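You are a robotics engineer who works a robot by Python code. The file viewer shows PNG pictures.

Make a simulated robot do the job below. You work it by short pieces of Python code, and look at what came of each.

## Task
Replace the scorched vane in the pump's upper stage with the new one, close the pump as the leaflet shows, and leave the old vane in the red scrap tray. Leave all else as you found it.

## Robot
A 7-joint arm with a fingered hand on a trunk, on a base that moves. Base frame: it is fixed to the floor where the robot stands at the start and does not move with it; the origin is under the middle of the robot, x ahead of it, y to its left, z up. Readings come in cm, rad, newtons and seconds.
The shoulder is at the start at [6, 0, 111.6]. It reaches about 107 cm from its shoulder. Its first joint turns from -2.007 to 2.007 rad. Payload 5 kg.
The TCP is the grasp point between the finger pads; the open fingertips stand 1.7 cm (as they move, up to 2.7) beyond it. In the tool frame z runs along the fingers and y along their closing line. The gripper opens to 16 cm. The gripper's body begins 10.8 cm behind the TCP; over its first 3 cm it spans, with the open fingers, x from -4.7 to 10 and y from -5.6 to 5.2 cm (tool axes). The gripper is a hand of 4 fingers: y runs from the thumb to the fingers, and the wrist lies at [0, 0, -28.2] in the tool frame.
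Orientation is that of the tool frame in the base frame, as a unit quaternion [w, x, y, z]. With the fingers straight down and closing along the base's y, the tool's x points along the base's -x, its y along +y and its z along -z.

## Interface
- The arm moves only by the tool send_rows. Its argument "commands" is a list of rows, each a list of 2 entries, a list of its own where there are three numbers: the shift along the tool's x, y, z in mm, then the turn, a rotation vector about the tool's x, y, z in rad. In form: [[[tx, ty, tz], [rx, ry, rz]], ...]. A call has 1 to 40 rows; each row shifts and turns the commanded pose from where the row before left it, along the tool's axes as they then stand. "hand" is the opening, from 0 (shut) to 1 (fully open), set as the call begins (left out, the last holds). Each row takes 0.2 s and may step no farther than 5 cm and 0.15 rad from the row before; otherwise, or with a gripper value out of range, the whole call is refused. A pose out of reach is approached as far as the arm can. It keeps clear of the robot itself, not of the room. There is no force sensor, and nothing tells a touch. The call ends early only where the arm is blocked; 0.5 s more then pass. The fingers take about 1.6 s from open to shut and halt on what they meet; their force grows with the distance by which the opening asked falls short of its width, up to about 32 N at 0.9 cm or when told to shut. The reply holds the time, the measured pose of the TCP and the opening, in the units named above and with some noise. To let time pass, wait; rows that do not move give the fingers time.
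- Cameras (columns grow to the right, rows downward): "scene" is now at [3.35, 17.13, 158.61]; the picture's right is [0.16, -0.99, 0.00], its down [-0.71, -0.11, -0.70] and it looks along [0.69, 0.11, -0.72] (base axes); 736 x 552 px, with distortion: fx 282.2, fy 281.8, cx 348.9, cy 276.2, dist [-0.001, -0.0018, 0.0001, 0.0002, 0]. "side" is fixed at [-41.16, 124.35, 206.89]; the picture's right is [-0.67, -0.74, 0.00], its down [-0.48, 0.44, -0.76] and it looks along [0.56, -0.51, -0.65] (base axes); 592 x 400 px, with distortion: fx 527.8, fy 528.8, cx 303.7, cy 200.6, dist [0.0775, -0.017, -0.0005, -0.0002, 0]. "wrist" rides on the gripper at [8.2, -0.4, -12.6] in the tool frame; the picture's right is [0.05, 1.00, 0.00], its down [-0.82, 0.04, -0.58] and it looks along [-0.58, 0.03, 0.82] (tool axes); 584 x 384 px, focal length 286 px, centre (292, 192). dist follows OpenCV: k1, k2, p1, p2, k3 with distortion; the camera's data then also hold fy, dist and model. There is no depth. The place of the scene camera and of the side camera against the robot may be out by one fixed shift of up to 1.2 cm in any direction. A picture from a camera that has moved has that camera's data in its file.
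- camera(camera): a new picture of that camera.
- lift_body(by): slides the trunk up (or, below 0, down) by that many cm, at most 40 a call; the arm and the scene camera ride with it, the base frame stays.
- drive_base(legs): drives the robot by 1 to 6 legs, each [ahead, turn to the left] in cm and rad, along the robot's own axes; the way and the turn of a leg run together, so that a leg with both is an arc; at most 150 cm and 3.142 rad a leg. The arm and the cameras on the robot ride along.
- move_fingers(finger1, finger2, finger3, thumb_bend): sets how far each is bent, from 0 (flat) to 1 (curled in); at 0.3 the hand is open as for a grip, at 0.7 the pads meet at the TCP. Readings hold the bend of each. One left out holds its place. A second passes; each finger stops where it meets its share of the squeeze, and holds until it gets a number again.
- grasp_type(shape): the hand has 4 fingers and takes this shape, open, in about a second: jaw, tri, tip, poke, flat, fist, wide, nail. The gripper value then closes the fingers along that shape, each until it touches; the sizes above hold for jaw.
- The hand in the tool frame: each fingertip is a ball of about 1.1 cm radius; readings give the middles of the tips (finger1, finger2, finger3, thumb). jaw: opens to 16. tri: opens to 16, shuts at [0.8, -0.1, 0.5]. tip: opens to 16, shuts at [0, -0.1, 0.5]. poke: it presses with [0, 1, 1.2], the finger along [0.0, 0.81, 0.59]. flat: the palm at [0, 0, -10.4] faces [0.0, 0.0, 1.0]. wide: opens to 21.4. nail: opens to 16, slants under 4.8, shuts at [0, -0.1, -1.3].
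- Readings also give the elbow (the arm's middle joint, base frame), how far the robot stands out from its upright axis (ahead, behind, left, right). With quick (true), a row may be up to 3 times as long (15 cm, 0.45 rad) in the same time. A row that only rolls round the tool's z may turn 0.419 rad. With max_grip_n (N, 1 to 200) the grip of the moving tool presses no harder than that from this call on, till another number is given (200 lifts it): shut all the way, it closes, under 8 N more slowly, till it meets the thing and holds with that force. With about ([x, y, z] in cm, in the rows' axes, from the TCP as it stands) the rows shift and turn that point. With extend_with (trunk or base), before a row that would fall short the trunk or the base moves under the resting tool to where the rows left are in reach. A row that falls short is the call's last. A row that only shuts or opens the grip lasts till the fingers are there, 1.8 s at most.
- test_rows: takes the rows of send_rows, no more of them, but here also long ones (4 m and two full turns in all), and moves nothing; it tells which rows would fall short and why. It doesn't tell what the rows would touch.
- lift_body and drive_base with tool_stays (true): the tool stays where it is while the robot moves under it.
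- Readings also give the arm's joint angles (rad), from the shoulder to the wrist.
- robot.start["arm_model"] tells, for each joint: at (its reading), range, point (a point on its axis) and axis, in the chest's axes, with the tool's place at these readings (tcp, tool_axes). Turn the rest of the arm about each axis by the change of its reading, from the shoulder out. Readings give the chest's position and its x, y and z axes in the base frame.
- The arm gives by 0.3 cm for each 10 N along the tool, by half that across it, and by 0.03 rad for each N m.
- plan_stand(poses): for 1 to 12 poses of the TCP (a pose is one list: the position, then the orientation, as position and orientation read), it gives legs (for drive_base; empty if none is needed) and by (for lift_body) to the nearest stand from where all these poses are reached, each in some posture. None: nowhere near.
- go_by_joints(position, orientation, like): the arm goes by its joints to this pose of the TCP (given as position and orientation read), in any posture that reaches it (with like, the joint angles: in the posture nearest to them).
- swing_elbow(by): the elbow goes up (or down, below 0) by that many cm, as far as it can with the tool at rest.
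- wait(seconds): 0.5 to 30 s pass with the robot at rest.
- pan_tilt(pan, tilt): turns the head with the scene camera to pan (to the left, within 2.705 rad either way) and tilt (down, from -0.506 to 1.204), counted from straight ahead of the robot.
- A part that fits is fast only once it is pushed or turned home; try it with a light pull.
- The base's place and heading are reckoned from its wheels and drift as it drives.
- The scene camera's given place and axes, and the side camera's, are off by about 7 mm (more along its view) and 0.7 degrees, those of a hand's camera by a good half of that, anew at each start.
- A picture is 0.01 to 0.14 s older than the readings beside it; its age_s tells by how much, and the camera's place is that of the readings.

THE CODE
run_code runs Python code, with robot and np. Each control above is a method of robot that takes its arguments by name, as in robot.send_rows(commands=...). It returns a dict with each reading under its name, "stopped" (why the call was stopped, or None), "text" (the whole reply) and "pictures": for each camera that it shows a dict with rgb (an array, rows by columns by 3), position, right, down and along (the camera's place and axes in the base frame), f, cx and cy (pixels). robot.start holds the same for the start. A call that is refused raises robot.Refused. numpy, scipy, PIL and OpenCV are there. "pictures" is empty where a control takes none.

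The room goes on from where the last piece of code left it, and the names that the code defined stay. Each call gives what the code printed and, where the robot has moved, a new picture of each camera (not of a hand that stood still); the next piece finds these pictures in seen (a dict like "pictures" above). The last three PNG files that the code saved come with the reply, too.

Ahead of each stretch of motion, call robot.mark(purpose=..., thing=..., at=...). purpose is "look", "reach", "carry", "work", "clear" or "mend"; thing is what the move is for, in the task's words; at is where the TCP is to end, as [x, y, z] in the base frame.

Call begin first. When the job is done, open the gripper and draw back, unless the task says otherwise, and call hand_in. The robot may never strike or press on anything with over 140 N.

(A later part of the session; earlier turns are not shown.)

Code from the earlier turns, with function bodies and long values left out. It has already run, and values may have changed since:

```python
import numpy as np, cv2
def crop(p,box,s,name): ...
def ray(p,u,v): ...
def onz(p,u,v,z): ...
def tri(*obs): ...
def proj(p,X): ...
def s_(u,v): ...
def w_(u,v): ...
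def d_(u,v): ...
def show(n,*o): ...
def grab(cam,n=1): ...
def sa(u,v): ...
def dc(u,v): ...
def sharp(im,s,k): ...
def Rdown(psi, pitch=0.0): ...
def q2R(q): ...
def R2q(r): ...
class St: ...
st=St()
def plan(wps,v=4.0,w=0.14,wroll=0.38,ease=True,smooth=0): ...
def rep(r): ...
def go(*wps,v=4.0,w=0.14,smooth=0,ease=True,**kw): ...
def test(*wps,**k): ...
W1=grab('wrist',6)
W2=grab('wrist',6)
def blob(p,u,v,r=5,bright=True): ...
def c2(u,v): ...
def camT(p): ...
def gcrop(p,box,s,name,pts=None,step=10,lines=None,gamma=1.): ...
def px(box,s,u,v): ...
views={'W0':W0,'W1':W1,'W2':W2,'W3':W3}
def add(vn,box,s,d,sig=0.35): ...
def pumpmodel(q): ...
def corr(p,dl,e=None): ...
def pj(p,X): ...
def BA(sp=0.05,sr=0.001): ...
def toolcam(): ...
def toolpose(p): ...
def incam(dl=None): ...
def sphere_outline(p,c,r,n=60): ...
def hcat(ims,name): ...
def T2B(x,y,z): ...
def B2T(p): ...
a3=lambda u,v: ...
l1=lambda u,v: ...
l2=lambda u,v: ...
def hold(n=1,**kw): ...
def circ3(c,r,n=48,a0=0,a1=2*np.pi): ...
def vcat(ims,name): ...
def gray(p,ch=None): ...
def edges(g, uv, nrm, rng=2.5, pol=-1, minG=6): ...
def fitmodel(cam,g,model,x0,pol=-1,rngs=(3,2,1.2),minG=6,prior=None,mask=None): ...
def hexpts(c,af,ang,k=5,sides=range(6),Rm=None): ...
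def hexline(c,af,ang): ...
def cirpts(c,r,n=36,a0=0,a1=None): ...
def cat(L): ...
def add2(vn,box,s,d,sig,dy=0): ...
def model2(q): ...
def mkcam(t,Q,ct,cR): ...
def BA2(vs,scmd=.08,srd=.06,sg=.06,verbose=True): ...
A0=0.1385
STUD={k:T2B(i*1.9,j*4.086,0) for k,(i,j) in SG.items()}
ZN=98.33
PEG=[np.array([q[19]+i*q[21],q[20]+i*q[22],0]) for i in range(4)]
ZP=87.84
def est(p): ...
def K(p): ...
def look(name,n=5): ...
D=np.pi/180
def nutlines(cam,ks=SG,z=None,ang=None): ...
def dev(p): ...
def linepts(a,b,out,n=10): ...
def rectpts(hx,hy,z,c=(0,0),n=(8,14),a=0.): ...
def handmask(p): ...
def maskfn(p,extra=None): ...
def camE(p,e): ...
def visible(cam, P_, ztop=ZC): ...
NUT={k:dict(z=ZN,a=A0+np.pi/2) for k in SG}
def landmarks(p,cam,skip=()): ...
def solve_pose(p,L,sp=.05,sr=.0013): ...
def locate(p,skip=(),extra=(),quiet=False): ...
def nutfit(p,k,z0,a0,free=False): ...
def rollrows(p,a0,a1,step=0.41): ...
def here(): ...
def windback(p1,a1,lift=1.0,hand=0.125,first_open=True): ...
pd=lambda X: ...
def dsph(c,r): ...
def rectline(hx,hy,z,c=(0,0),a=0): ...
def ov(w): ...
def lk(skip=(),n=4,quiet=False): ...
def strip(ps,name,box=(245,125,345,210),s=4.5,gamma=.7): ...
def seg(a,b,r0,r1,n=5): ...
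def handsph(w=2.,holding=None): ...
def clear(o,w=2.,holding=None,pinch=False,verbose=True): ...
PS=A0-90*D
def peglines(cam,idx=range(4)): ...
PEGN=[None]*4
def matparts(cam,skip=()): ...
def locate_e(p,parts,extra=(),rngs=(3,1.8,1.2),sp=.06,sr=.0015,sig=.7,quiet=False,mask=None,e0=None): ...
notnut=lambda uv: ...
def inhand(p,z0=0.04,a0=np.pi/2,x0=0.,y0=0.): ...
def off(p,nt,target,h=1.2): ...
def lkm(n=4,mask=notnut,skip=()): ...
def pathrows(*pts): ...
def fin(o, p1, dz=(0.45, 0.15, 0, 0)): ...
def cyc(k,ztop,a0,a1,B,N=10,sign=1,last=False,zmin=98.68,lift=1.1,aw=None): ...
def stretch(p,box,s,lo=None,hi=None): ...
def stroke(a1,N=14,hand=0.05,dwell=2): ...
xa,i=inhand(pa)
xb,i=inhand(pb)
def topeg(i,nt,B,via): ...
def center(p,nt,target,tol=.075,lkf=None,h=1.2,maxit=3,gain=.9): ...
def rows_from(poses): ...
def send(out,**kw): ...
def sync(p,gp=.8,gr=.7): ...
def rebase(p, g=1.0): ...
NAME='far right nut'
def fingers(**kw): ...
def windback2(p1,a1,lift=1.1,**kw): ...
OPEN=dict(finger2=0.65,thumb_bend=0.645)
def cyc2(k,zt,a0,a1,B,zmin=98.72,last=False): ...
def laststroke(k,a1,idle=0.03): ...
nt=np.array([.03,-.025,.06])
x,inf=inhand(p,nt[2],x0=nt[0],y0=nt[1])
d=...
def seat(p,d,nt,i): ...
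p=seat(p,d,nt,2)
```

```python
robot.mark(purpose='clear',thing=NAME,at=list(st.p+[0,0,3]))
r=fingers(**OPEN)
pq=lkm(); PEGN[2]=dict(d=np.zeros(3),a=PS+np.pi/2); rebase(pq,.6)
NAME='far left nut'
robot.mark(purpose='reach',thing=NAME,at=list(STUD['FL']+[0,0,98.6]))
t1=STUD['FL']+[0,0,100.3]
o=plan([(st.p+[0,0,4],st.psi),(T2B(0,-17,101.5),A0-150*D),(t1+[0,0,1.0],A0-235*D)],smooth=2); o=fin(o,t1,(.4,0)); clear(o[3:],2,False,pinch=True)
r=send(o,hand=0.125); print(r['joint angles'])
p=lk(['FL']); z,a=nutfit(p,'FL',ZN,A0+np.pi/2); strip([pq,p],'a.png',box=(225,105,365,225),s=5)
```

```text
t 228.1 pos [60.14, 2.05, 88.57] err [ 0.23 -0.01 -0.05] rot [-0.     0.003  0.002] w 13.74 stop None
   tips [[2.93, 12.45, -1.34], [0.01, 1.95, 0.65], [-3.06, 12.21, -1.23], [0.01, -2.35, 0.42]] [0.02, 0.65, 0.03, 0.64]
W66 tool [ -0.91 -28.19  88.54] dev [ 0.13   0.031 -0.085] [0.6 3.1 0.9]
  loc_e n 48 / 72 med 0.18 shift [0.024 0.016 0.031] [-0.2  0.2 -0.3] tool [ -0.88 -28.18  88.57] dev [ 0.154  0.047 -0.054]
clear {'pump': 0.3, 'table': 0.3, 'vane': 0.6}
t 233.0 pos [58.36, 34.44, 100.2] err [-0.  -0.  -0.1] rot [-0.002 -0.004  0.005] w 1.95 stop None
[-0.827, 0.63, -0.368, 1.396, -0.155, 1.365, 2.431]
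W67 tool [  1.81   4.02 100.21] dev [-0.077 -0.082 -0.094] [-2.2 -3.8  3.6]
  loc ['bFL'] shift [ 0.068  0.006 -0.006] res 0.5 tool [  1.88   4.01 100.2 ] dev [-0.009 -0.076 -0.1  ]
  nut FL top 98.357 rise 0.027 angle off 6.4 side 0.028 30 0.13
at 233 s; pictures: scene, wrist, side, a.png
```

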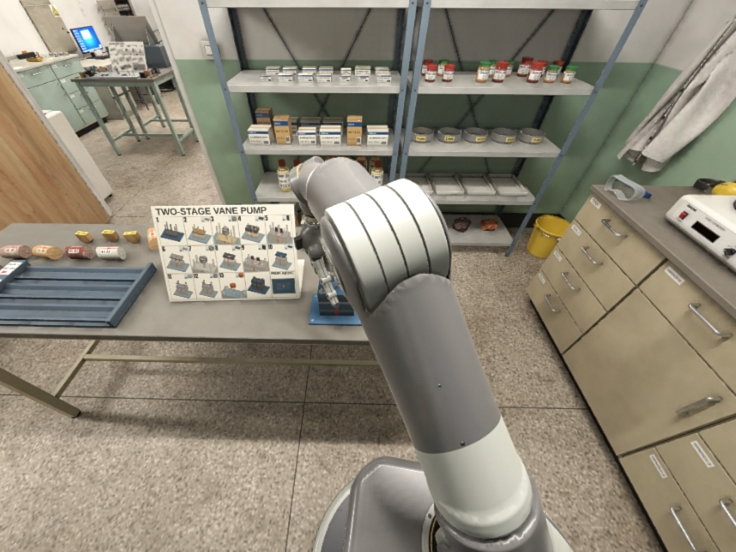

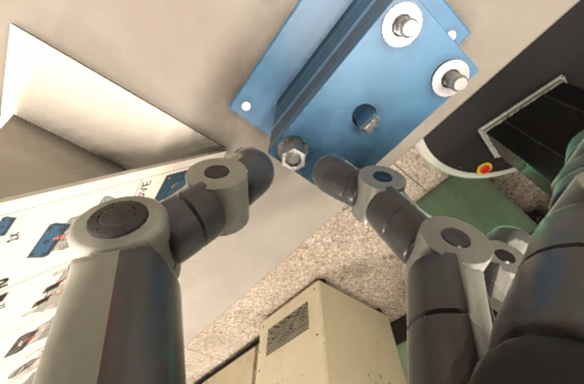

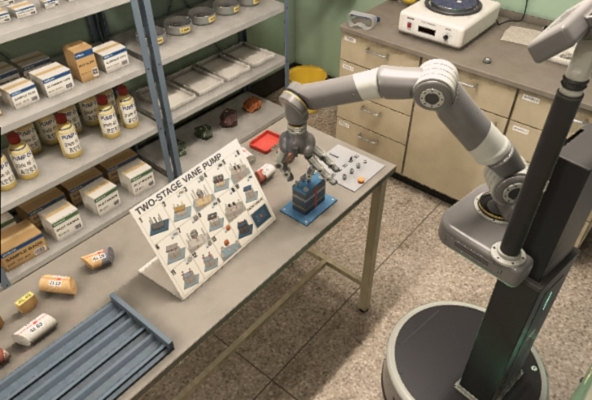

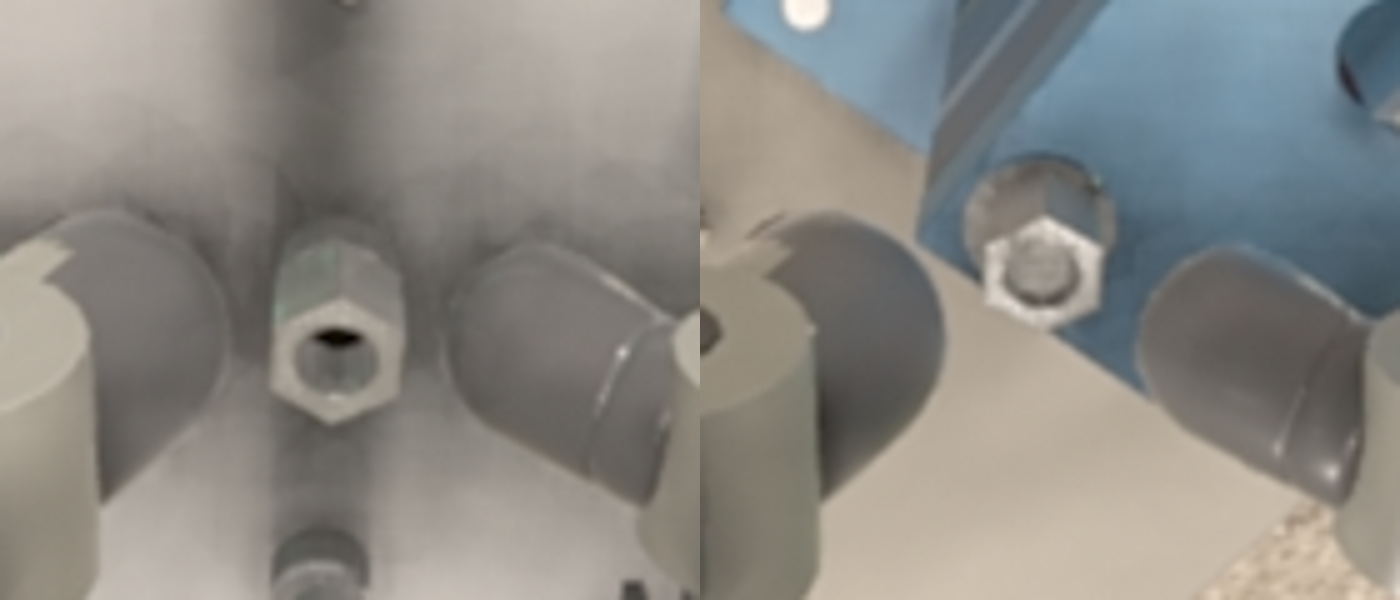

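```python
edge=np.array([T2B(3.85+(z-86.88)*.572,12.46+(z-86.88)*.078,z) for z in (87,99,104)])
gcrop(p,(0,100,300,260),4,'b.png',lines=[pj(p['cam'],edge)],pts=pj(p['cam'],edge))
sync(p,.5)
p1=STUD['FL']+[0,0,98.6]
r=send(np.array([np.r_[p1+[0,0,k],A0-234*D,0] for k in (1.0,.4,.1,0)]))
r=hold(4,hand=0.03,max_grip_n=24); print(r['fingertips'])
r=fingers(finger1=0.18,finger3=0.18)
pa=lk(['FL'])
robot.mark(purpose='work',thing=NAME,at=list(STUD['FL']+[0,0,98.7]))
r=send(np.array([np.r_[p1,st.psi+k*8*D,0] for k in range(1,5)])); print(r['fingertips'])
pb=lk(['FL'],n=8); hcat([stretch(w,(262,135,326,195),11) for w in (pa,pb)],'a.png')
```

```text
t 234.3 pos [58.46, 34.43, 98.54] err [ 0.1  -0.01 -0.06] rot [-0.004  0.006 -0.004] w 1.95 stop None
t 236.0 pos [58.46, 34.45, 98.53] err [ 0.1   0.01 -0.07] rot [-0.005  0.004 -0.004] w 0.72 stop None
[[2.99, 9.94, 0.28], [-0.02, 1.34, 0.56], [-3.01, 10.3, 0.17], [0.02, -1.46, 0.44]]
t 236.9 pos [58.46, 34.45, 98.53] err [ 0.1   0.01 -0.07] rot [-0.005  0.004 -0.004] w 11.06 stop None
   tips [[3.04, 10.6, -0.06], [-0.02, 1.34, 0.56], [-3.01, 10.3, 0.17], [0.02, -1.46, 0.44]] [0.18, 0.69, 0.18, 0.68]
W68 tool [ 1.86  4.09 98.58] dev [-0.039 -0.006 -0.02 ] [-3.4  3.7 -3.6]
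  loc ['bFL'] shift [ 0.036 -0.034 -0.018] res 0.5 tool [ 1.89  4.05 98.56] dev [-0.003 -0.04  -0.038]
t 238.2 pos [58.67, 34.34, 98.65] err [ 0.31 -0.1   0.05] rot [ 0.002 -0.    -0.001] w 11.11 stop None
[[3.04, 10.6, -0.06], [-0.02, 1.34, 0.56], [-3.01, 10.3, 0.17], [0.01, -1.63, 0.42]]
W69 tool [ 2.08  3.94 98.62] dev [ 0.197 -0.124  0.019] [ 1.6 -1.6 -0.6]
  loc ['bFL', 'bFR'] shift [ 0.04  -0.055 -0.019] res 0.6 tool [ 2.11  3.88 98.6 ] dev [ 0.237 -0.179  0.   ]
at 238 s; pictures: scene, wrist, side, b.png, a.png
```

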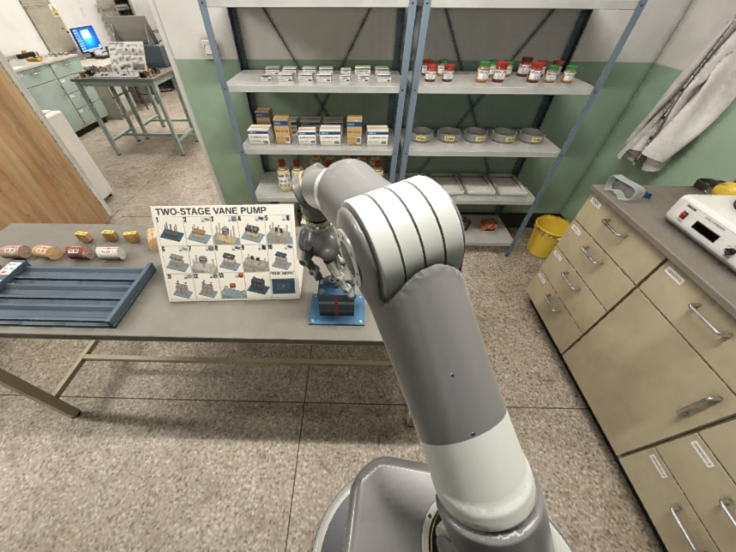

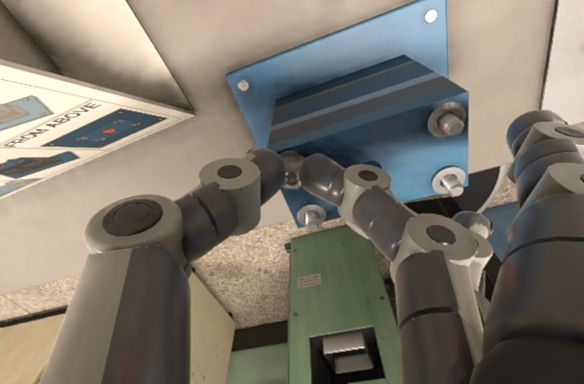

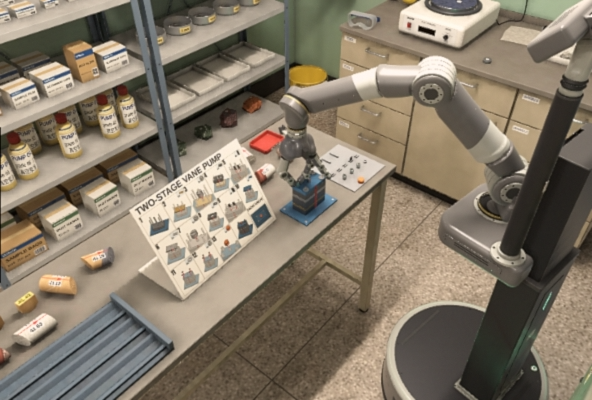

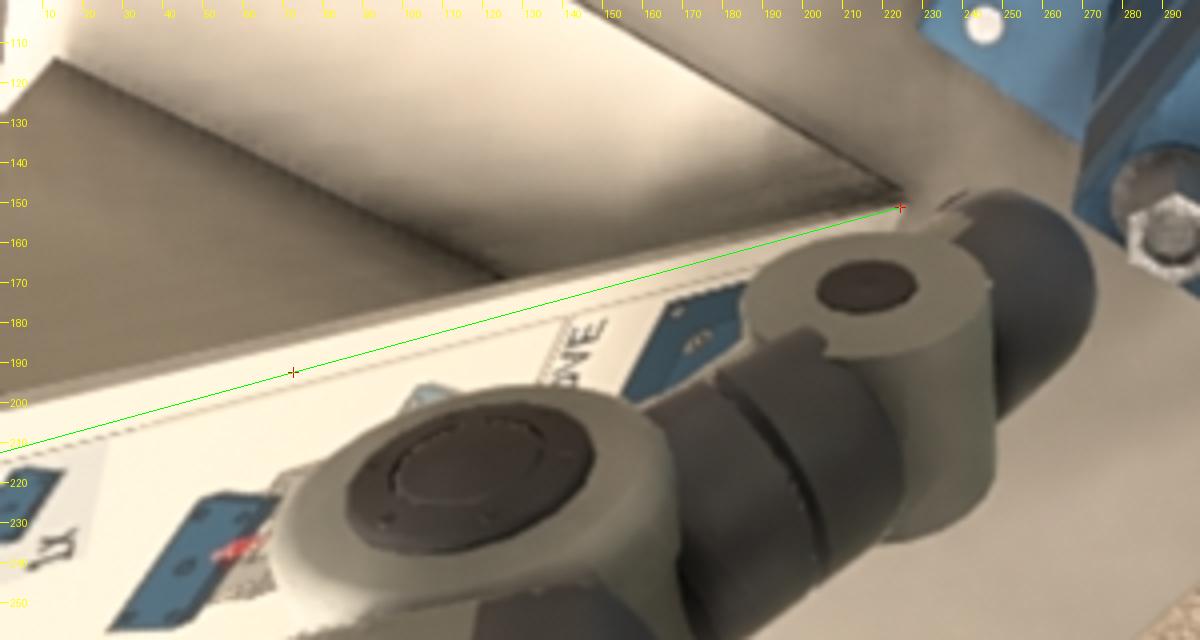

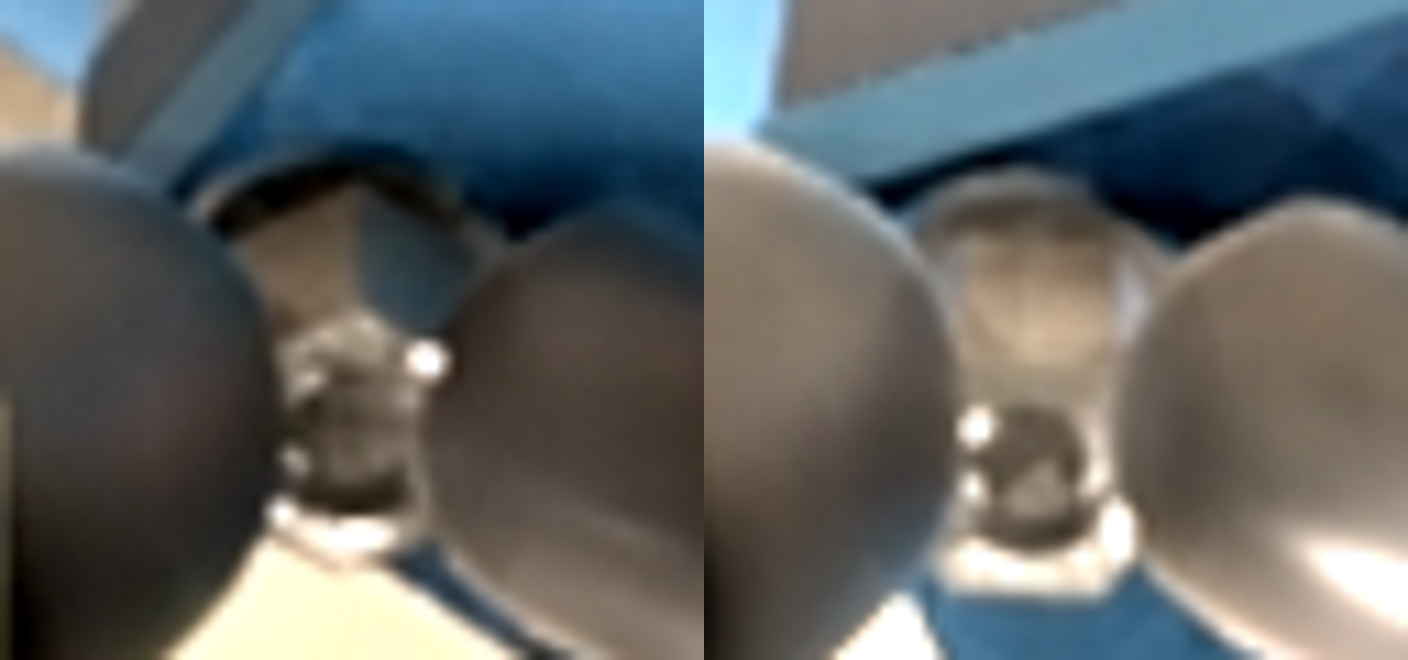

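```python
robot.mark(purpose='mend',thing=NAME,at=list(STUD['FL']+[0,0,98.6]))
r=send(np.array([np.r_[p1,st.psi+k*14*D,0] for k in range(1,3)]))
r=hold(5,hand=0.0,max_grip_n=28); print(r['fingertips'])
pa=lk(['FL'])
robot.mark(purpose='work',thing=NAME,at=list(STUD['FL']+[0,0,98.7]))
r=send(np.array([np.r_[p1,st.psi+k*6*D,0] for k in range(1,6)])); print(r['fingertips'])
pb=lk(['FL'],n=8); hcat([stretch(w,(262,135,326,195),11) for w in (pa,pb)],'a.png')
```

```text
t 239.0 pos [58.49, 34.43, 98.76] err [ 0.13 -0.01  0.16] rot [-0.002 -0.002  0.005] w 11.14 stop None
t 240.3 pos [58.48, 34.47, 98.71] err [0.12 0.03 0.11] rot [ 0.    -0.002 -0.003] w 0.75 stop None
[[2.94, 9.93, 0.25], [0.0, 1.34, 0.5], [-3.07, 10.91, -0.24], [-0.02, -1.48, 0.32]]
W70 tool [ 1.88  4.11 98.6 ] dev [-0.02   0.017  0.   ] [ 0.  -1.2 -2.5]
  loc ['bFL', 'bFR'] shift [-0.001 -0.026 -0.021] res 0.6 tool [ 1.88  4.08 98.58] dev [-0.021 -0.009 -0.021]
t 241.7 pos [58.3, 34.48, 98.72] err [-0.06  0.04  0.12] rot [ 0.004 -0.005 -0.002] w 0.78 stop None
[[2.94, 9.93, 0.25], [0.0, 1.34, 0.5], [-3.07, 10.91, -0.24], [0.02, -1.54, 0.29]]
W71 tool [ 1.88  4.06 98.69] dev [-0.02  -0.029  0.092] [ 2.5 -4.1 -2.2]
  loc ['bNL', 'bFL'] shift [-0.019 -0.01   0.001] res 0.4 tool [ 1.86  4.05 98.69] dev [-0.039 -0.039  0.093]
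at 242 s; pictures: scene, wrist, side, a.png
```

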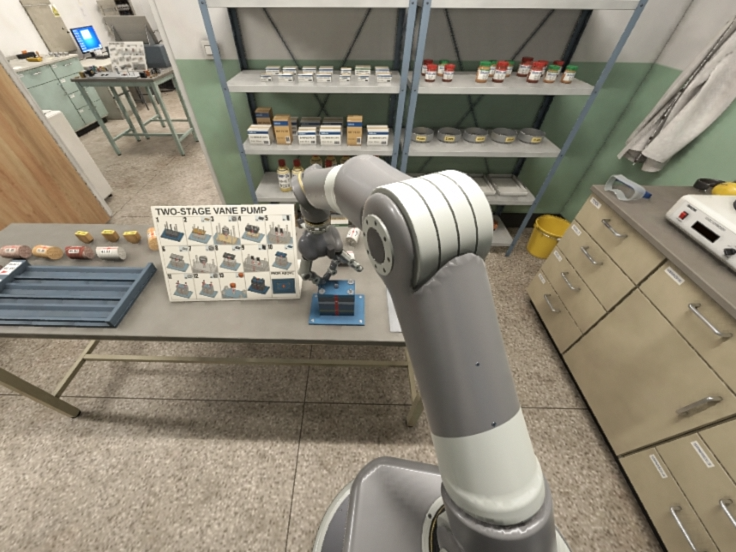

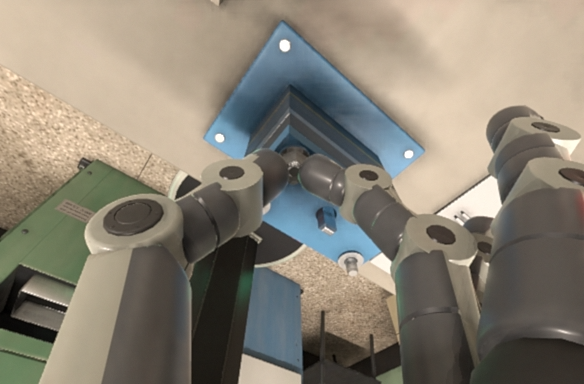

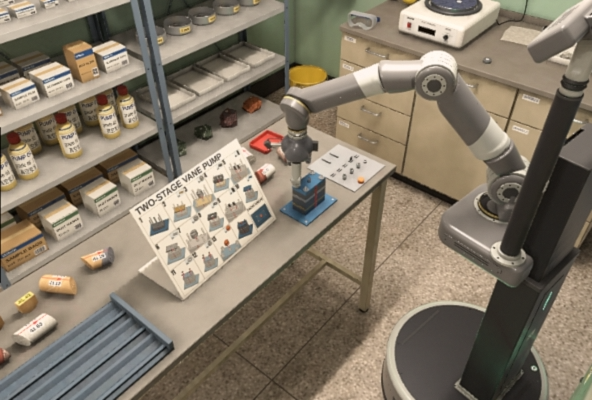

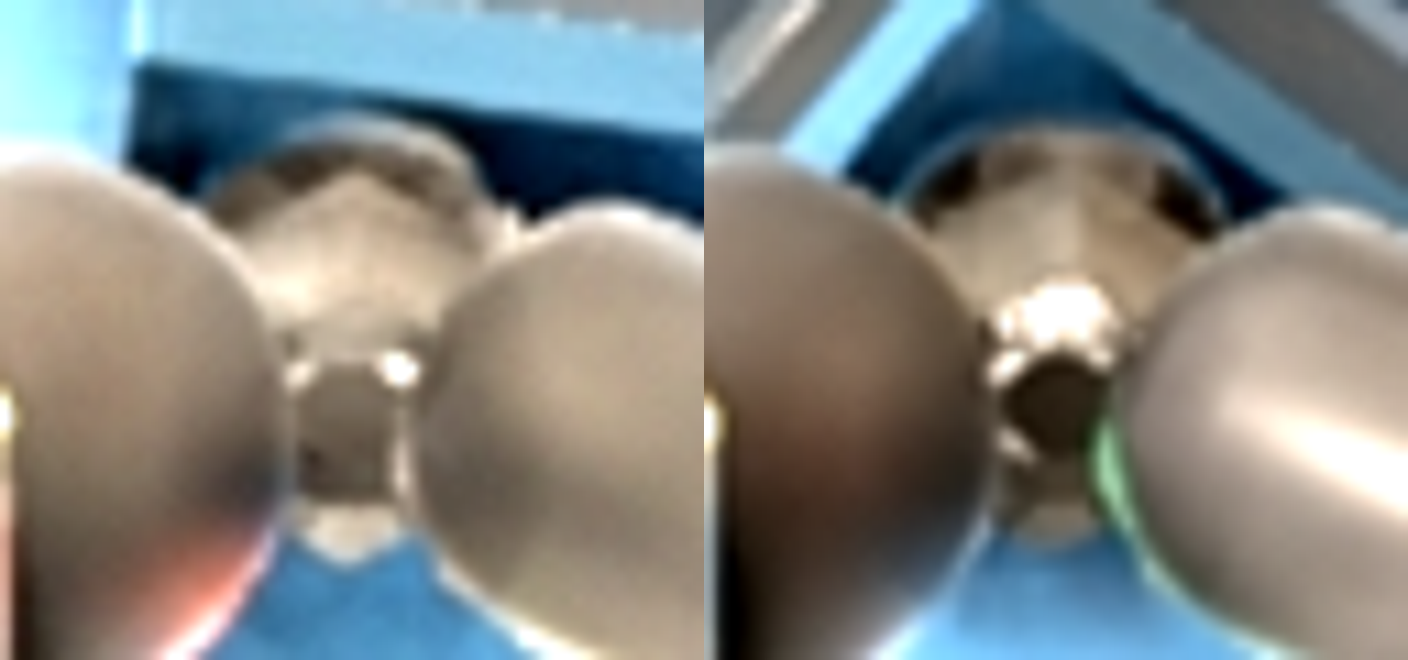

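```python
w43=views['W43']; w67=views['W67']
a=gcrop(w43,(170,185,320,384),4,None,step=20); b=gcrop(views['W69'],(0,20,220,150),4,None,step=20); hcat([a,b],'a.png')
def plane(cam,a,b):
    o,d1=ray(cam,*a); _,d2=ray(cam,*b); n=np.cross(d1,d2); n/=np.linalg.norm(n); return n,n@o
pl=[plane(w67['cam'],px((0,100),4,905,197),px((0,100),4,0,411)),plane(K(W2),px((330,40),3.5,424-350,104),px((330,40),3.5,770-350,625)),plane(K(W1),px((100,30),3.5,149,57),px((100,30),3.5,73,395))]
for z in (87,96,98,100,102,104):
    A=np.array([n[:2] for n,_ in pl]); b=np.array([c-n[2]*z for n,c in pl]); x,res,_,_=np.linalg.lstsq(A,b,rcond=None); t=B2T([*x,z]); print(t,res.round(4),'dist FL',np.hypot(t[0]-1.9,t[1]-4.086).round(2))
```

```text
[ 4.15 12.44 87.  ] [0.0103] dist FL 8.65
[ 9.17 12.93 96.  ] [0.1464] dist FL 11.45
[10.28 13.04 98.  ] [0.1981] dist FL 12.26
[ 11.4   13.14 100.  ] [0.2576] dist FL 13.12
[ 12.51  13.25 102.  ] [0.3249] dist FL 14.02
[ 13.63  13.36 104.  ] [0.3999] dist FL 14.95
at 242 s; pictures: a.png
```

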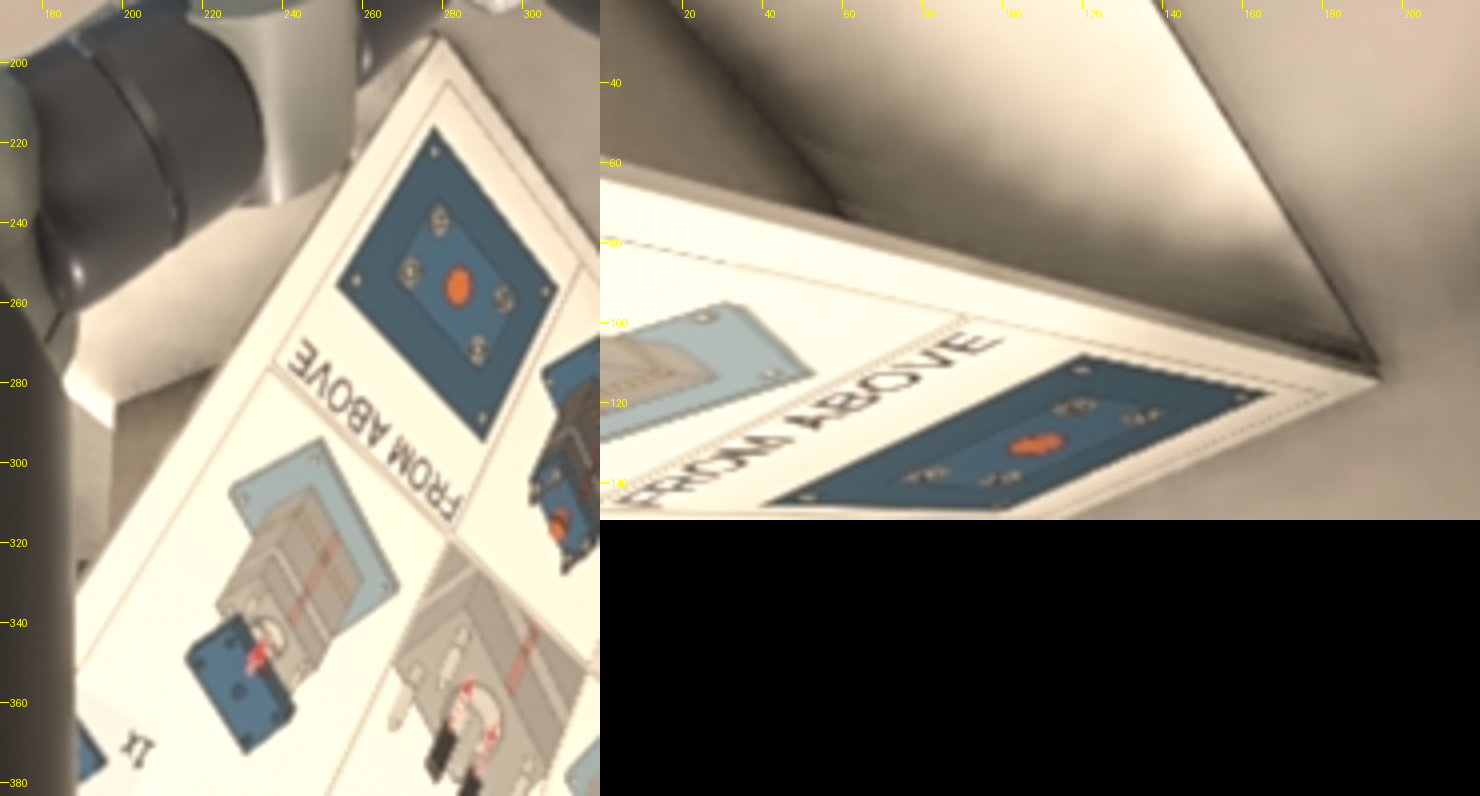

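```python
pl=[plane(w67['cam'],px((0,100),4,905,197),px((0,100),4,0,411)),plane(w43['cam'],px((170,185),4,436,31),px((170,185),4,77,595)),plane(views['W69']['cam'],px((0,20),4,1381-600,379),px((0,20),4,0,178)),plane(K(W1),px((100,30),3.5,149,57),px((100,30),3.5,73,395))]
LE=[]
for z in (87,96,97,98,99,100,102,104):
    A=np.array([n[:2] for n,_ in pl]); b=np.array([c-n[2]*z for n,c in pl]); x,res,_,_=np.linalg.lstsq(A,b,rcond=None); t=B2T([*x,z]); LE.append(t); print(t,res.round(4),'dist FL',np.hypot(t[0]-1.9,t[1]-4.086).round(2))
LE=np.array(LE); cx_=np.polyfit(LE[:,2],LE[:,0],1); cy_=np.polyfit(LE[:,2],LE[:,1],1)
LEAF=np.array([[np.polyval(cx_,z)-.06*y,np.polyval(cy_,z)+y,z] for z in np.arange(87,113,.4) for y in np.arange(0,12,.5)])
for y,z in [(9.5,.45),(10,.25),(10.3,.15),(10.6,-.05)]:
    r_=np.hypot(y,3.05); c=98.65-z; print(y,(np.hypot(np.hypot(LEAF[:,0]-1.9,LEAF[:,1]-4.086)-r_,LEAF[:,2]-c).min()-1.1).round(2),'stud',(np.hypot(r_-9.4,max(0,c-98.2))-1.1).round(2))
```

```text
[ 4.11 12.37 87.  ] [0.0169] dist FL 8.57
[ 9.18 12.68 96.  ] [0.0035] dist FL 11.26
[ 9.75 12.71 97.  ] [0.0026] dist FL 11.66
[10.31 12.74 98.  ] [0.0019] dist FL 12.07
[10.88 12.78 99.  ] [0.0012] dist FL 12.5
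[ 11.44  12.81 100.  ] [0.0008] dist FL 12.93
[ 12.57  12.88 102.  ] [0.0002] dist FL 13.83
[ 13.7   12.95 104.  ] [0.0001] dist FL 14.76
9.5 0.91 stud -0.52
10 0.55 stud -0.03
10.3 0.33 stud 0.28
10.6 0.13 stud 0.61
at 242 s; pictures: none, as the robot has not moved
```

```python
r=fingers(finger1=0.3,finger3=0.3)
assert max(r['fingertips'][0][1],r['fingertips'][2][1])<9.9
r=send(rollrows(st.p,st.psi,A0+68*D)); print(r['fingertips'])
r=fingers(**OPEN)
B=np.array([.02,-.02,0.]); zt=ZN+.085
assert max(r['fingertips'][0][1],r['fingertips'][2][1])<9.9
r=windback2(STUD['FL']+[0,0,98.72]-B,A0-174*D)
p=lk(['FL']); z,a=nutfit(p,'FL',zt,A0+np.pi/2+6*D); strip([p],'a.png',s=7)
```

```text
t 242.5 pos [58.3, 34.48, 98.72] err [-0.06  0.04  0.12] rot [ 0.004 -0.005 -0.002] w 9.46 stop None
   tips [[2.95, 9.03, 0.55], [0.0, 1.34, 0.5], [-2.99, 9.38, 0.48], [0.02, -1.54, 0.29]] [0.3, 0.69, 0.27, 0.68]
t 245.1 pos [58.47, 34.41, 98.81] err [ 0.11 -0.03  0.21] rot [ 0.003 -0.     0.007] w 9.42 stop None
[[2.95, 9.03, 0.55], [0.0, 1.34, 0.5], [-2.98, 9.25, 0.56], [0.02, -1.54, 0.29]]
t 246.2 pos [58.34, 34.39, 98.55] err [-0.02 -0.05 -0.05] rot [ 0.001 -0.002  0.   ] w 10.4 stop None
   tips [[2.95, 9.03, 0.55], [-0.01, 2.2, 0.56], [-2.96, 8.93, 0.56], [-0.06, -2.48, 0.44]] [0.3, 0.65, 0.3, 0.64]
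t 249.5 pos [58.34, 34.47, 98.7] err [-0.    0.01 -0.02] rot [ 0.004  0.002 -0.005] w 10.37 stop None
W72 tool [ 1.85  4.14 98.65] dev [-0.036  0.031 -0.065] [ 3.6  1.9 -3.4]
  loc ['bFL', 'bFR'] shift [ 0.006  0.006 -0.036] res 0.5 tool [ 1.86  4.15 98.62] dev [-0.031  0.037 -0.101]
  nut FL top 98.489 rise 0.159 angle off -0.3 side 0.0 30 0.23
at 249 s; pictures: scene, wrist, side, a.png
```

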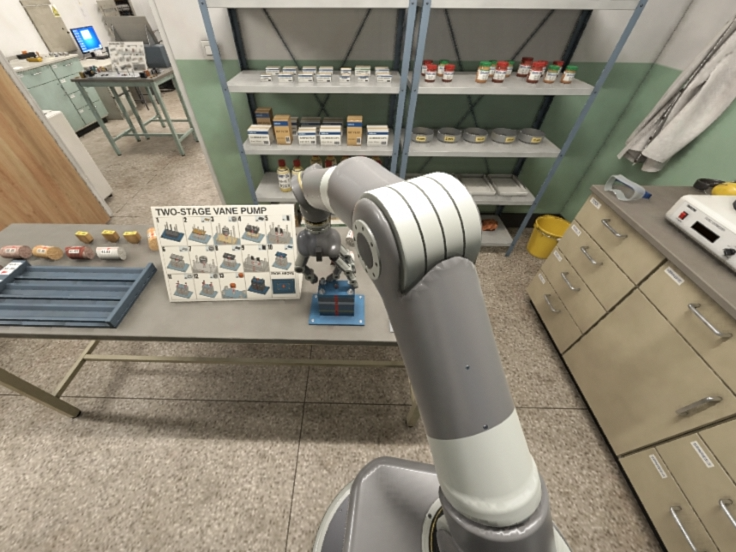

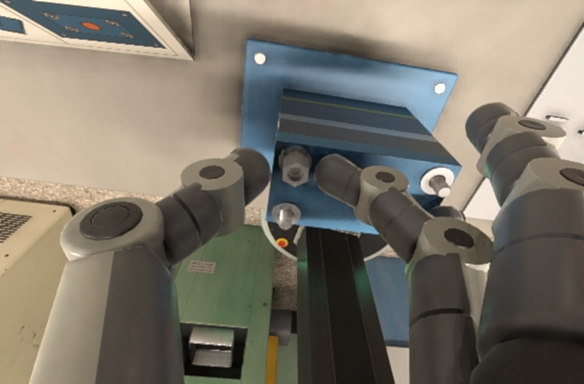

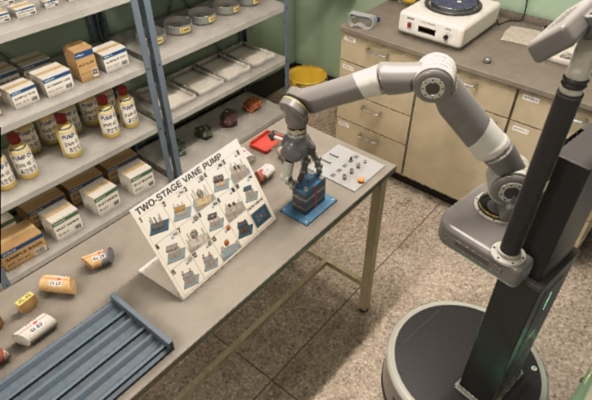

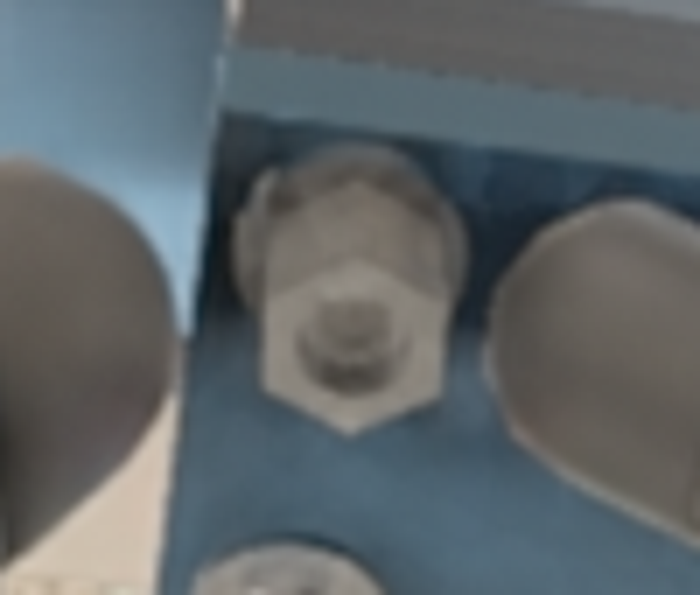

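```python
SHUT=dict(finger2=0.76,thumb_bend=0.76,finger1=0.255,finger3=0.255)
zt=98.45; ps=[]
for it in range(4):
    zt=cyc2('FL',zt,A0-174*D,A0+68*D,B,zmin=98.76)-.0007
    p=lk(['FL']); z,a=nutfit(p,'FL',zt,A0+np.pi/2+6*D); print('expected',zt); ps.append(p)
    if abs(z-zt)>0.12: break
strip(ps,'a.png',s=3.5)
```

```text
t 250.4 pos [58.23, 34.82, 98.7] err [-0.11  0.36 -0.02] rot [0.003 0.004 0.002] w 9.8 stop None
   tips [[2.96, 9.71, 0.25], [0.01, 1.73, 0.62], [-3.07, 9.62, 0.4], [0.01, -1.18, 0.25]] [0.25, 0.66, 0.25, 0.69]
t 253.2 pos [58.77, 34.33, 98.86] err [ 0.43 -0.13  0.14] rot [ 0.   -0.01  0.  ] w 9.83 stop None
   tips [0.05, 1.86, 0.49] [0.01, -1.18, 0.25]
t 254.4 pos [58.24, 34.48, 98.79] err [-0.1   0.02  0.07] rot [-0.001  0.002 -0.001] w 11.07 stop None
   tips [[2.96, 9.71, 0.25], [0.04, 2.14, 0.65], [-3.07, 9.62, 0.4], [-0.04, -2.54, 0.47]] [0.25, 0.65, 0.25, 0.63]
t 257.7 pos [58.44, 34.41, 98.91] err [ 0.1  -0.05  0.15] rot [ 0.003  0.004 -0.003] w 11.06 stop None
W73 tool [ 1.9   4.08 98.85] dev [ 0.021 -0.03   0.093] [ 4.2  4.  -3.4]
  loc ['bFL', 'bFR'] shift [-0.02  -0.033 -0.036] res 0.9 tool [ 1.87  4.05 98.82] dev [ 0.001 -0.063  0.057]
  nut FL top 98.59 rise 0.26 angle off 0.7 side -0.041 28 0.22
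expected 98.53332777777779
t 258.7 pos [58.28, 34.9, 98.81] err [-0.06  0.44  0.05] rot [ 0.011  0.005 -0.001] w 9.78 stop None
   tips [[2.96, 9.71, 0.25], [0.01, 1.86, 0.64], [-3.07, 9.62, 0.4], [-0.03, -1.18, 0.22]] [0.25, 0.67, 0.25, 0.69]
t 261.5 pos [58.72, 34.4, 98.93] err [ 0.38 -0.06  0.17] rot [ 0.001 -0.012  0.   ] w 9.74 stop None
   tips [0.01, 1.86, 0.64] [0.01, -1.13, 0.23]
t 262.8 pos [58.28, 34.4, 98.86] err [-0.06 -0.06  0.1 ] rot [-0.    -0.003  0.002] w 11.04 stop None
   tips [[2.96, 9.71, 0.25], [-0.01, 2.12, 0.55], [-3.07, 9.62, 0.4], [-0.04, -2.53, 0.43]] [0.25, 0.65, 0.25, 0.63]
t 266.1 pos [58.5, 34.51, 98.75] err [ 0.16  0.05 -0.01] rot [ 0.004  0.002 -0.003] w 11.04 stop None
W74 tool [ 1.89  4.06 98.77] dev [ 0.015 -0.044  0.011] [ 3.3  2.6 -3.6]
  loc ['bFL', 'bFR'] shift [ 0.04   0.037 -0.053] res 0.8 tool [ 1.94  4.09 98.72] dev [ 0.055 -0.007 -0.042]
  nut FL top 98.653 rise 0.323 angle off 0.1 side -0.021 29 0.26
expected 98.61665555555557
t 267.1 pos [58.38, 34.76, 98.85] err [0.04 0.3  0.09] rot [ 0.004  0.002 -0.001] w 9.91 stop None
   tips [[2.96, 9.71, 0.25], [-0.06, 1.76, 0.54], [-3.07, 9.62, 0.4], [0.07, -1.29, 0.3]] [0.25, 0.67, 0.25, 0.69]
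t 269.9 pos [58.73, 34.34, 98.79] err [ 0.39 -0.12  0.03] rot [0. 0. 0.] w 9.84 stop None
   tips [-0.06, 1.76, 0.54] [-0.09, -1.17, 0.32]
t 271.1 pos [58.35, 34.47, 98.85] err [0.01 0.01 0.09] rot [ 0.004  0.001 -0.001] w 11.04 stop None
   tips [[2.96, 9.71, 0.25], [-0.04, 2.09, 0.6], [-3.07, 9.62, 0.4], [0.02, -2.44, 0.42]] [0.25, 0.65, 0.25, 0.64]
t 274.3 pos [58.28, 34.37, 98.93] err [-0.06 -0.09  0.17] rot [ 0.004  0.002 -0.007] w 11.03 stop None
W75 tool [ 1.71  4.02 98.84] dev [-0.156 -0.108  0.079] [ 4.1  2.  -5.8]
  loc ['bFL', 'bFR'] shift [ 0.044  0.031 -0.069] res 1.0 tool [ 1.76  4.05 98.77] dev [-0.111 -0.077  0.011]
  nut FL top 98.766 rise 0.436 angle off 1.6 side -0.011 29 0.23
expected 98.69998333333335
t 275.2 pos [58.17, 34.8, 98.71] err [-0.17  0.34 -0.05] rot [ 0.006  0.003 -0.001] w 9.87 stop None
   tips [[2.96, 9.71, 0.25], [-0.05, 1.74, 0.56], [-3.07, 9.62, 0.4], [-0.01, -1.22, 0.34]] [0.25, 0.67, 0.25, 0.69]
t 278.0 pos [58.78, 34.42, 98.82] err [ 0.44 -0.04  0.06] rot [ 0.004 -0.005 -0.003] w 9.79 stop None
   tips [-0.05, 1.74, 0.56] [-0.01, -1.25, 0.19]
t 279.2 pos [58.28, 34.44, 98.73] err [-0.06 -0.02 -0.03] rot [ 0.001 -0.002 -0.006] w 11.05 stop None
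   tips [[2.96, 9.71, 0.25], [0.06, 2.04, 0.66], [-3.07, 9.62, 0.4], [-0.03, -2.45, 0.23]] [0.25, 0.65, 0.25, 0.63]
t 282.4 pos [58.4, 34.58, 98.89] err [0.06 0.12 0.06] rot [ 0.003  0.006 -0.003] w 11.04 stop None
W76 tool [ 1.85  4.13 98.86] dev [-0.036  0.019  0.024] [ 3.   5.1 -3.4]
  loc ['bFL', 'bFR'] shift [-0.022 -0.012 -0.067] res 1.2 tool [ 1.83  4.12 98.79] dev [-0.059  0.007 -0.042]
  nut FL top 98.859 rise 0.529 angle off 0.4 side -0.01 28 0.24
expected 98.78331111111113
at 282 s; pictures: scene, wrist, side, a.png
```

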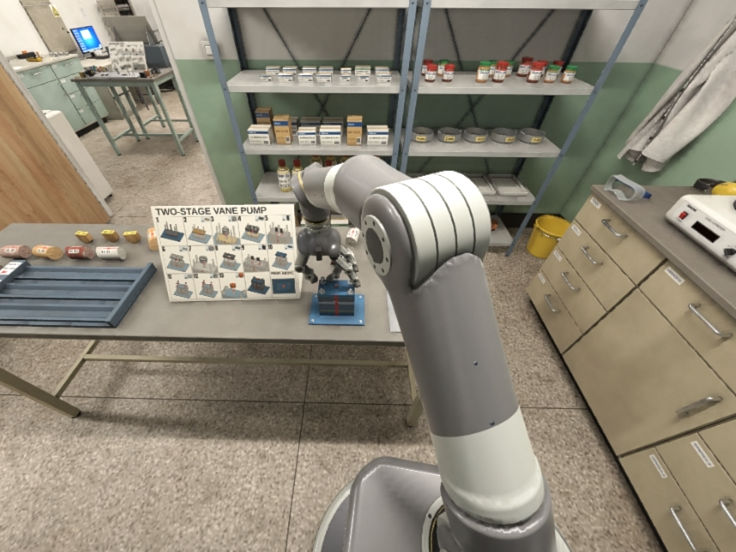

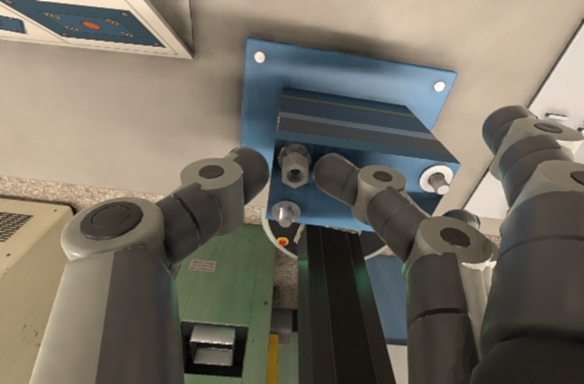

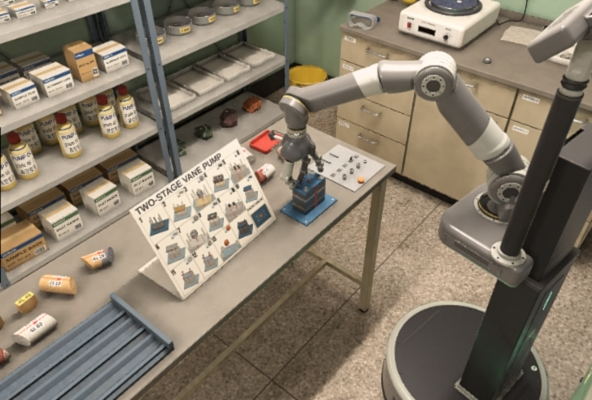

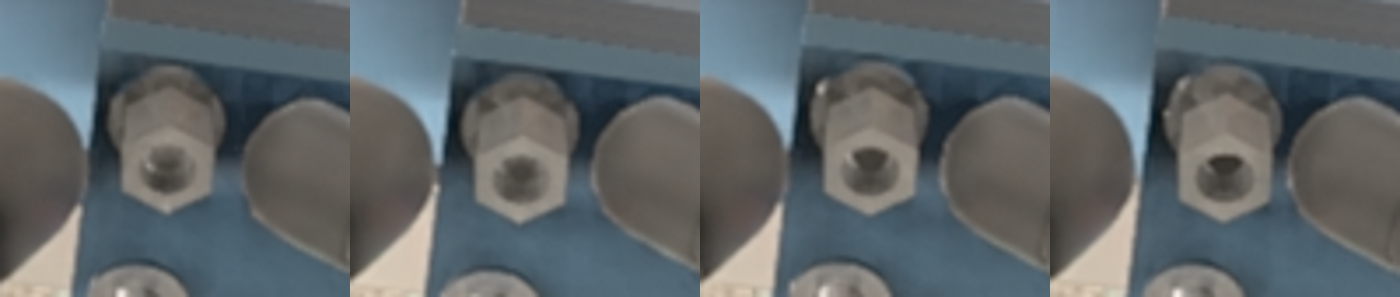

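```python
r=hold(2,hand=0.04,max_grip_n=10); print(r['fingertips'])
r=fingers(finger1=0.255,finger3=0.255)
assert max(r['fingertips'][0][1],r['fingertips'][2][1])<10.05
r=send(rollrows(st.p,st.psi,A0+88*D)); print(r['fingertips'],r['joint angles'])
pa=lk(['FL']); za,_=nutfit(pa,'FL',98.85,st.psi+np.pi/2); xa,i=inhand(pa); print(xa.round(3),i['n'])
r=go((st.p+[0,0,0.35],st.psi)); print(r['fingertips'])
pb=lk(['FL']); xb,i=inhand(pb); print(xb.round(3),i['n'])
strip([pa,pb],'a.png',s=7)
```

```text
t 283.7 pos [58.39, 34.49, 98.75] err [ 0.05  0.03 -0.08] rot [ 0.003  0.006 -0.001] w 1.1 stop None
[[2.97, 10.82, -0.16], [0.0, 1.4, 0.53], [-3.05, 11.11, -0.36], [-0.07, -1.76, 0.37]]
t 284.6 pos [58.38, 34.51, 98.76] err [ 0.04  0.05 -0.07] rot [ 0.003  0.004 -0.001] w 10.97 stop None
   tips [[3.03, 10.33, 0.09], [0.0, 1.4, 0.53], [-3.09, 9.73, 0.32], [-0.07, -1.76, 0.37]] [0.19, 0.68, 0.25, 0.67]
Traceback (most recent call last):
  File "code80", line 4, in <module>
    assert max(r['fingertips'][0][1],r['fingertips'][2][1])<10.05
           ^^^^^^^^^^^^^^^^^^^^^^^^^^^^^^^^^^^^^^^^^^^^^^^^^^^^^^
AssertionError
at 285 s; pictures: scene, wrist, side
```

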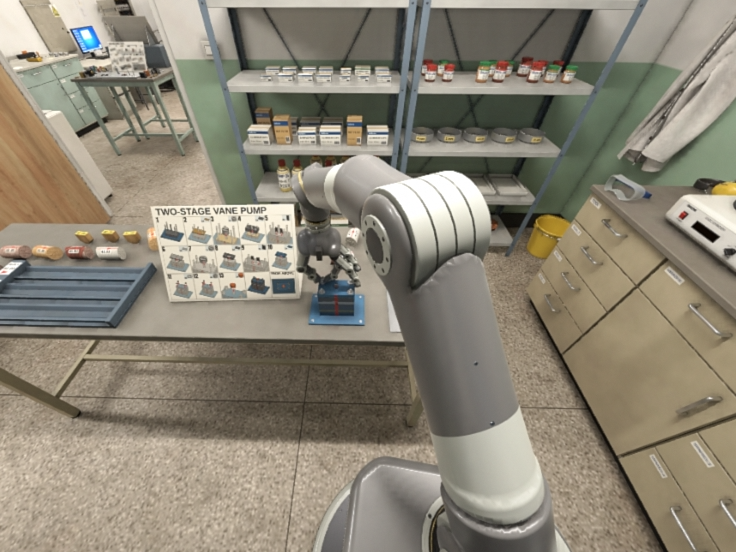

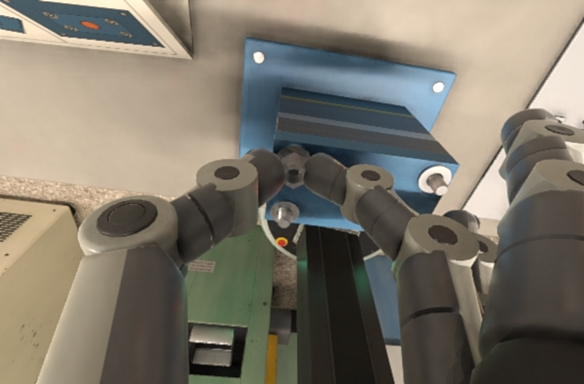

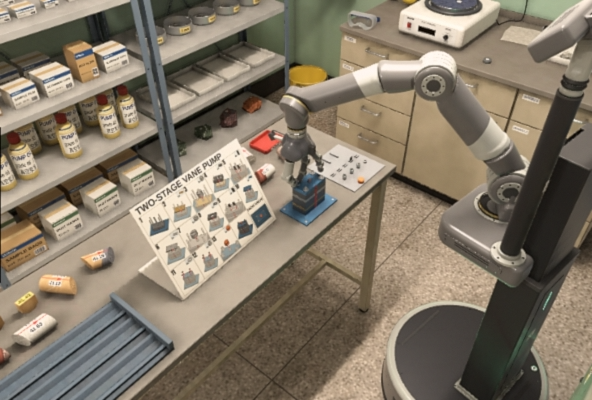

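```python
r=fingers(finger1=0.28)
assert max(r['fingertips'][0][1],r['fingertips'][2][1])<10.05
r=send(rollrows(st.p,st.psi,A0+88*D)); print(r['fingertips'],r['joint angles'])
pa=lk(['FL']); za,_=nutfit(pa,'FL',98.85,st.psi+np.pi/2); xa,i=inhand(pa); print(xa.round(3),i['n'])
r=go((st.p+[0,0,0.35],st.psi)); print(r['fingertips'])
pb=lk(['FL']); xb,i=inhand(pb); print(xb.round(3),i['n'])
strip([pa,pb],'a.png',s=7)
```

```text
t 285.5 pos [58.38, 34.51, 98.76] err [ 0.04  0.05 -0.07] rot [ 0.003  0.004 -0.001] w 10.11 stop None
   tips [[2.98, 9.45, 0.47], [0.0, 1.4, 0.53], [-3.09, 9.73, 0.32], [-0.07, -1.76, 0.37]] [0.27, 0.68, 0.25, 0.67]
t 288.6 pos [58.3, 34.38, 98.92] err [-0.04 -0.08  0.09] rot [ 0.003  0.    -0.003] w 10.16 stop None
[[2.98, 9.45, 0.47], [0.0, 1.4, 0.53], [-3.09, 9.73, 0.32], [-0.07, -1.76, 0.37]] [-0.086, 0.747, 0.782, 1.412, -0.942, 1.419, -2.721]
W77 tool [ 1.72  4.05 98.9 ] dev [-0.15  -0.081  0.066] [ 2.3 -0.  -2.4]
  loc ['bFL'] shift [0.072 0.028 0.017] res 0.8 tool [ 1.8   4.07 98.92] dev [-0.078 -0.054  0.083]
  nut FL top 98.806 rise 0.476 angle off 0.7 side 0.014 20 0.04
[ 0.02  -0.086  1.558] 20
t 289.3 pos [58.35, 34.39, 99.33] err [ 0.01 -0.07  0.15] rot [ 0.003  0.    -0.005] w 10.16 stop None
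[[2.98, 9.45, 0.47], [0.0, 1.4, 0.53], [-3.09, 9.73, 0.32], [-0.07, -1.76, 0.37]]
W78 tool [ 1.81  4.06 99.27] dev [-0.068 -0.054  0.085] [ 2.5 -0.3 -5. ]
  loc ['bFL'] shift [ 0.032 -0.028 -0.011] res 0.4 tool [ 1.84  4.03 99.26] dev [-0.037 -0.082  0.074]
[ 0.024 -0.082  1.565] 20
at 289 s; pictures: scene, wrist, side, a.png
```

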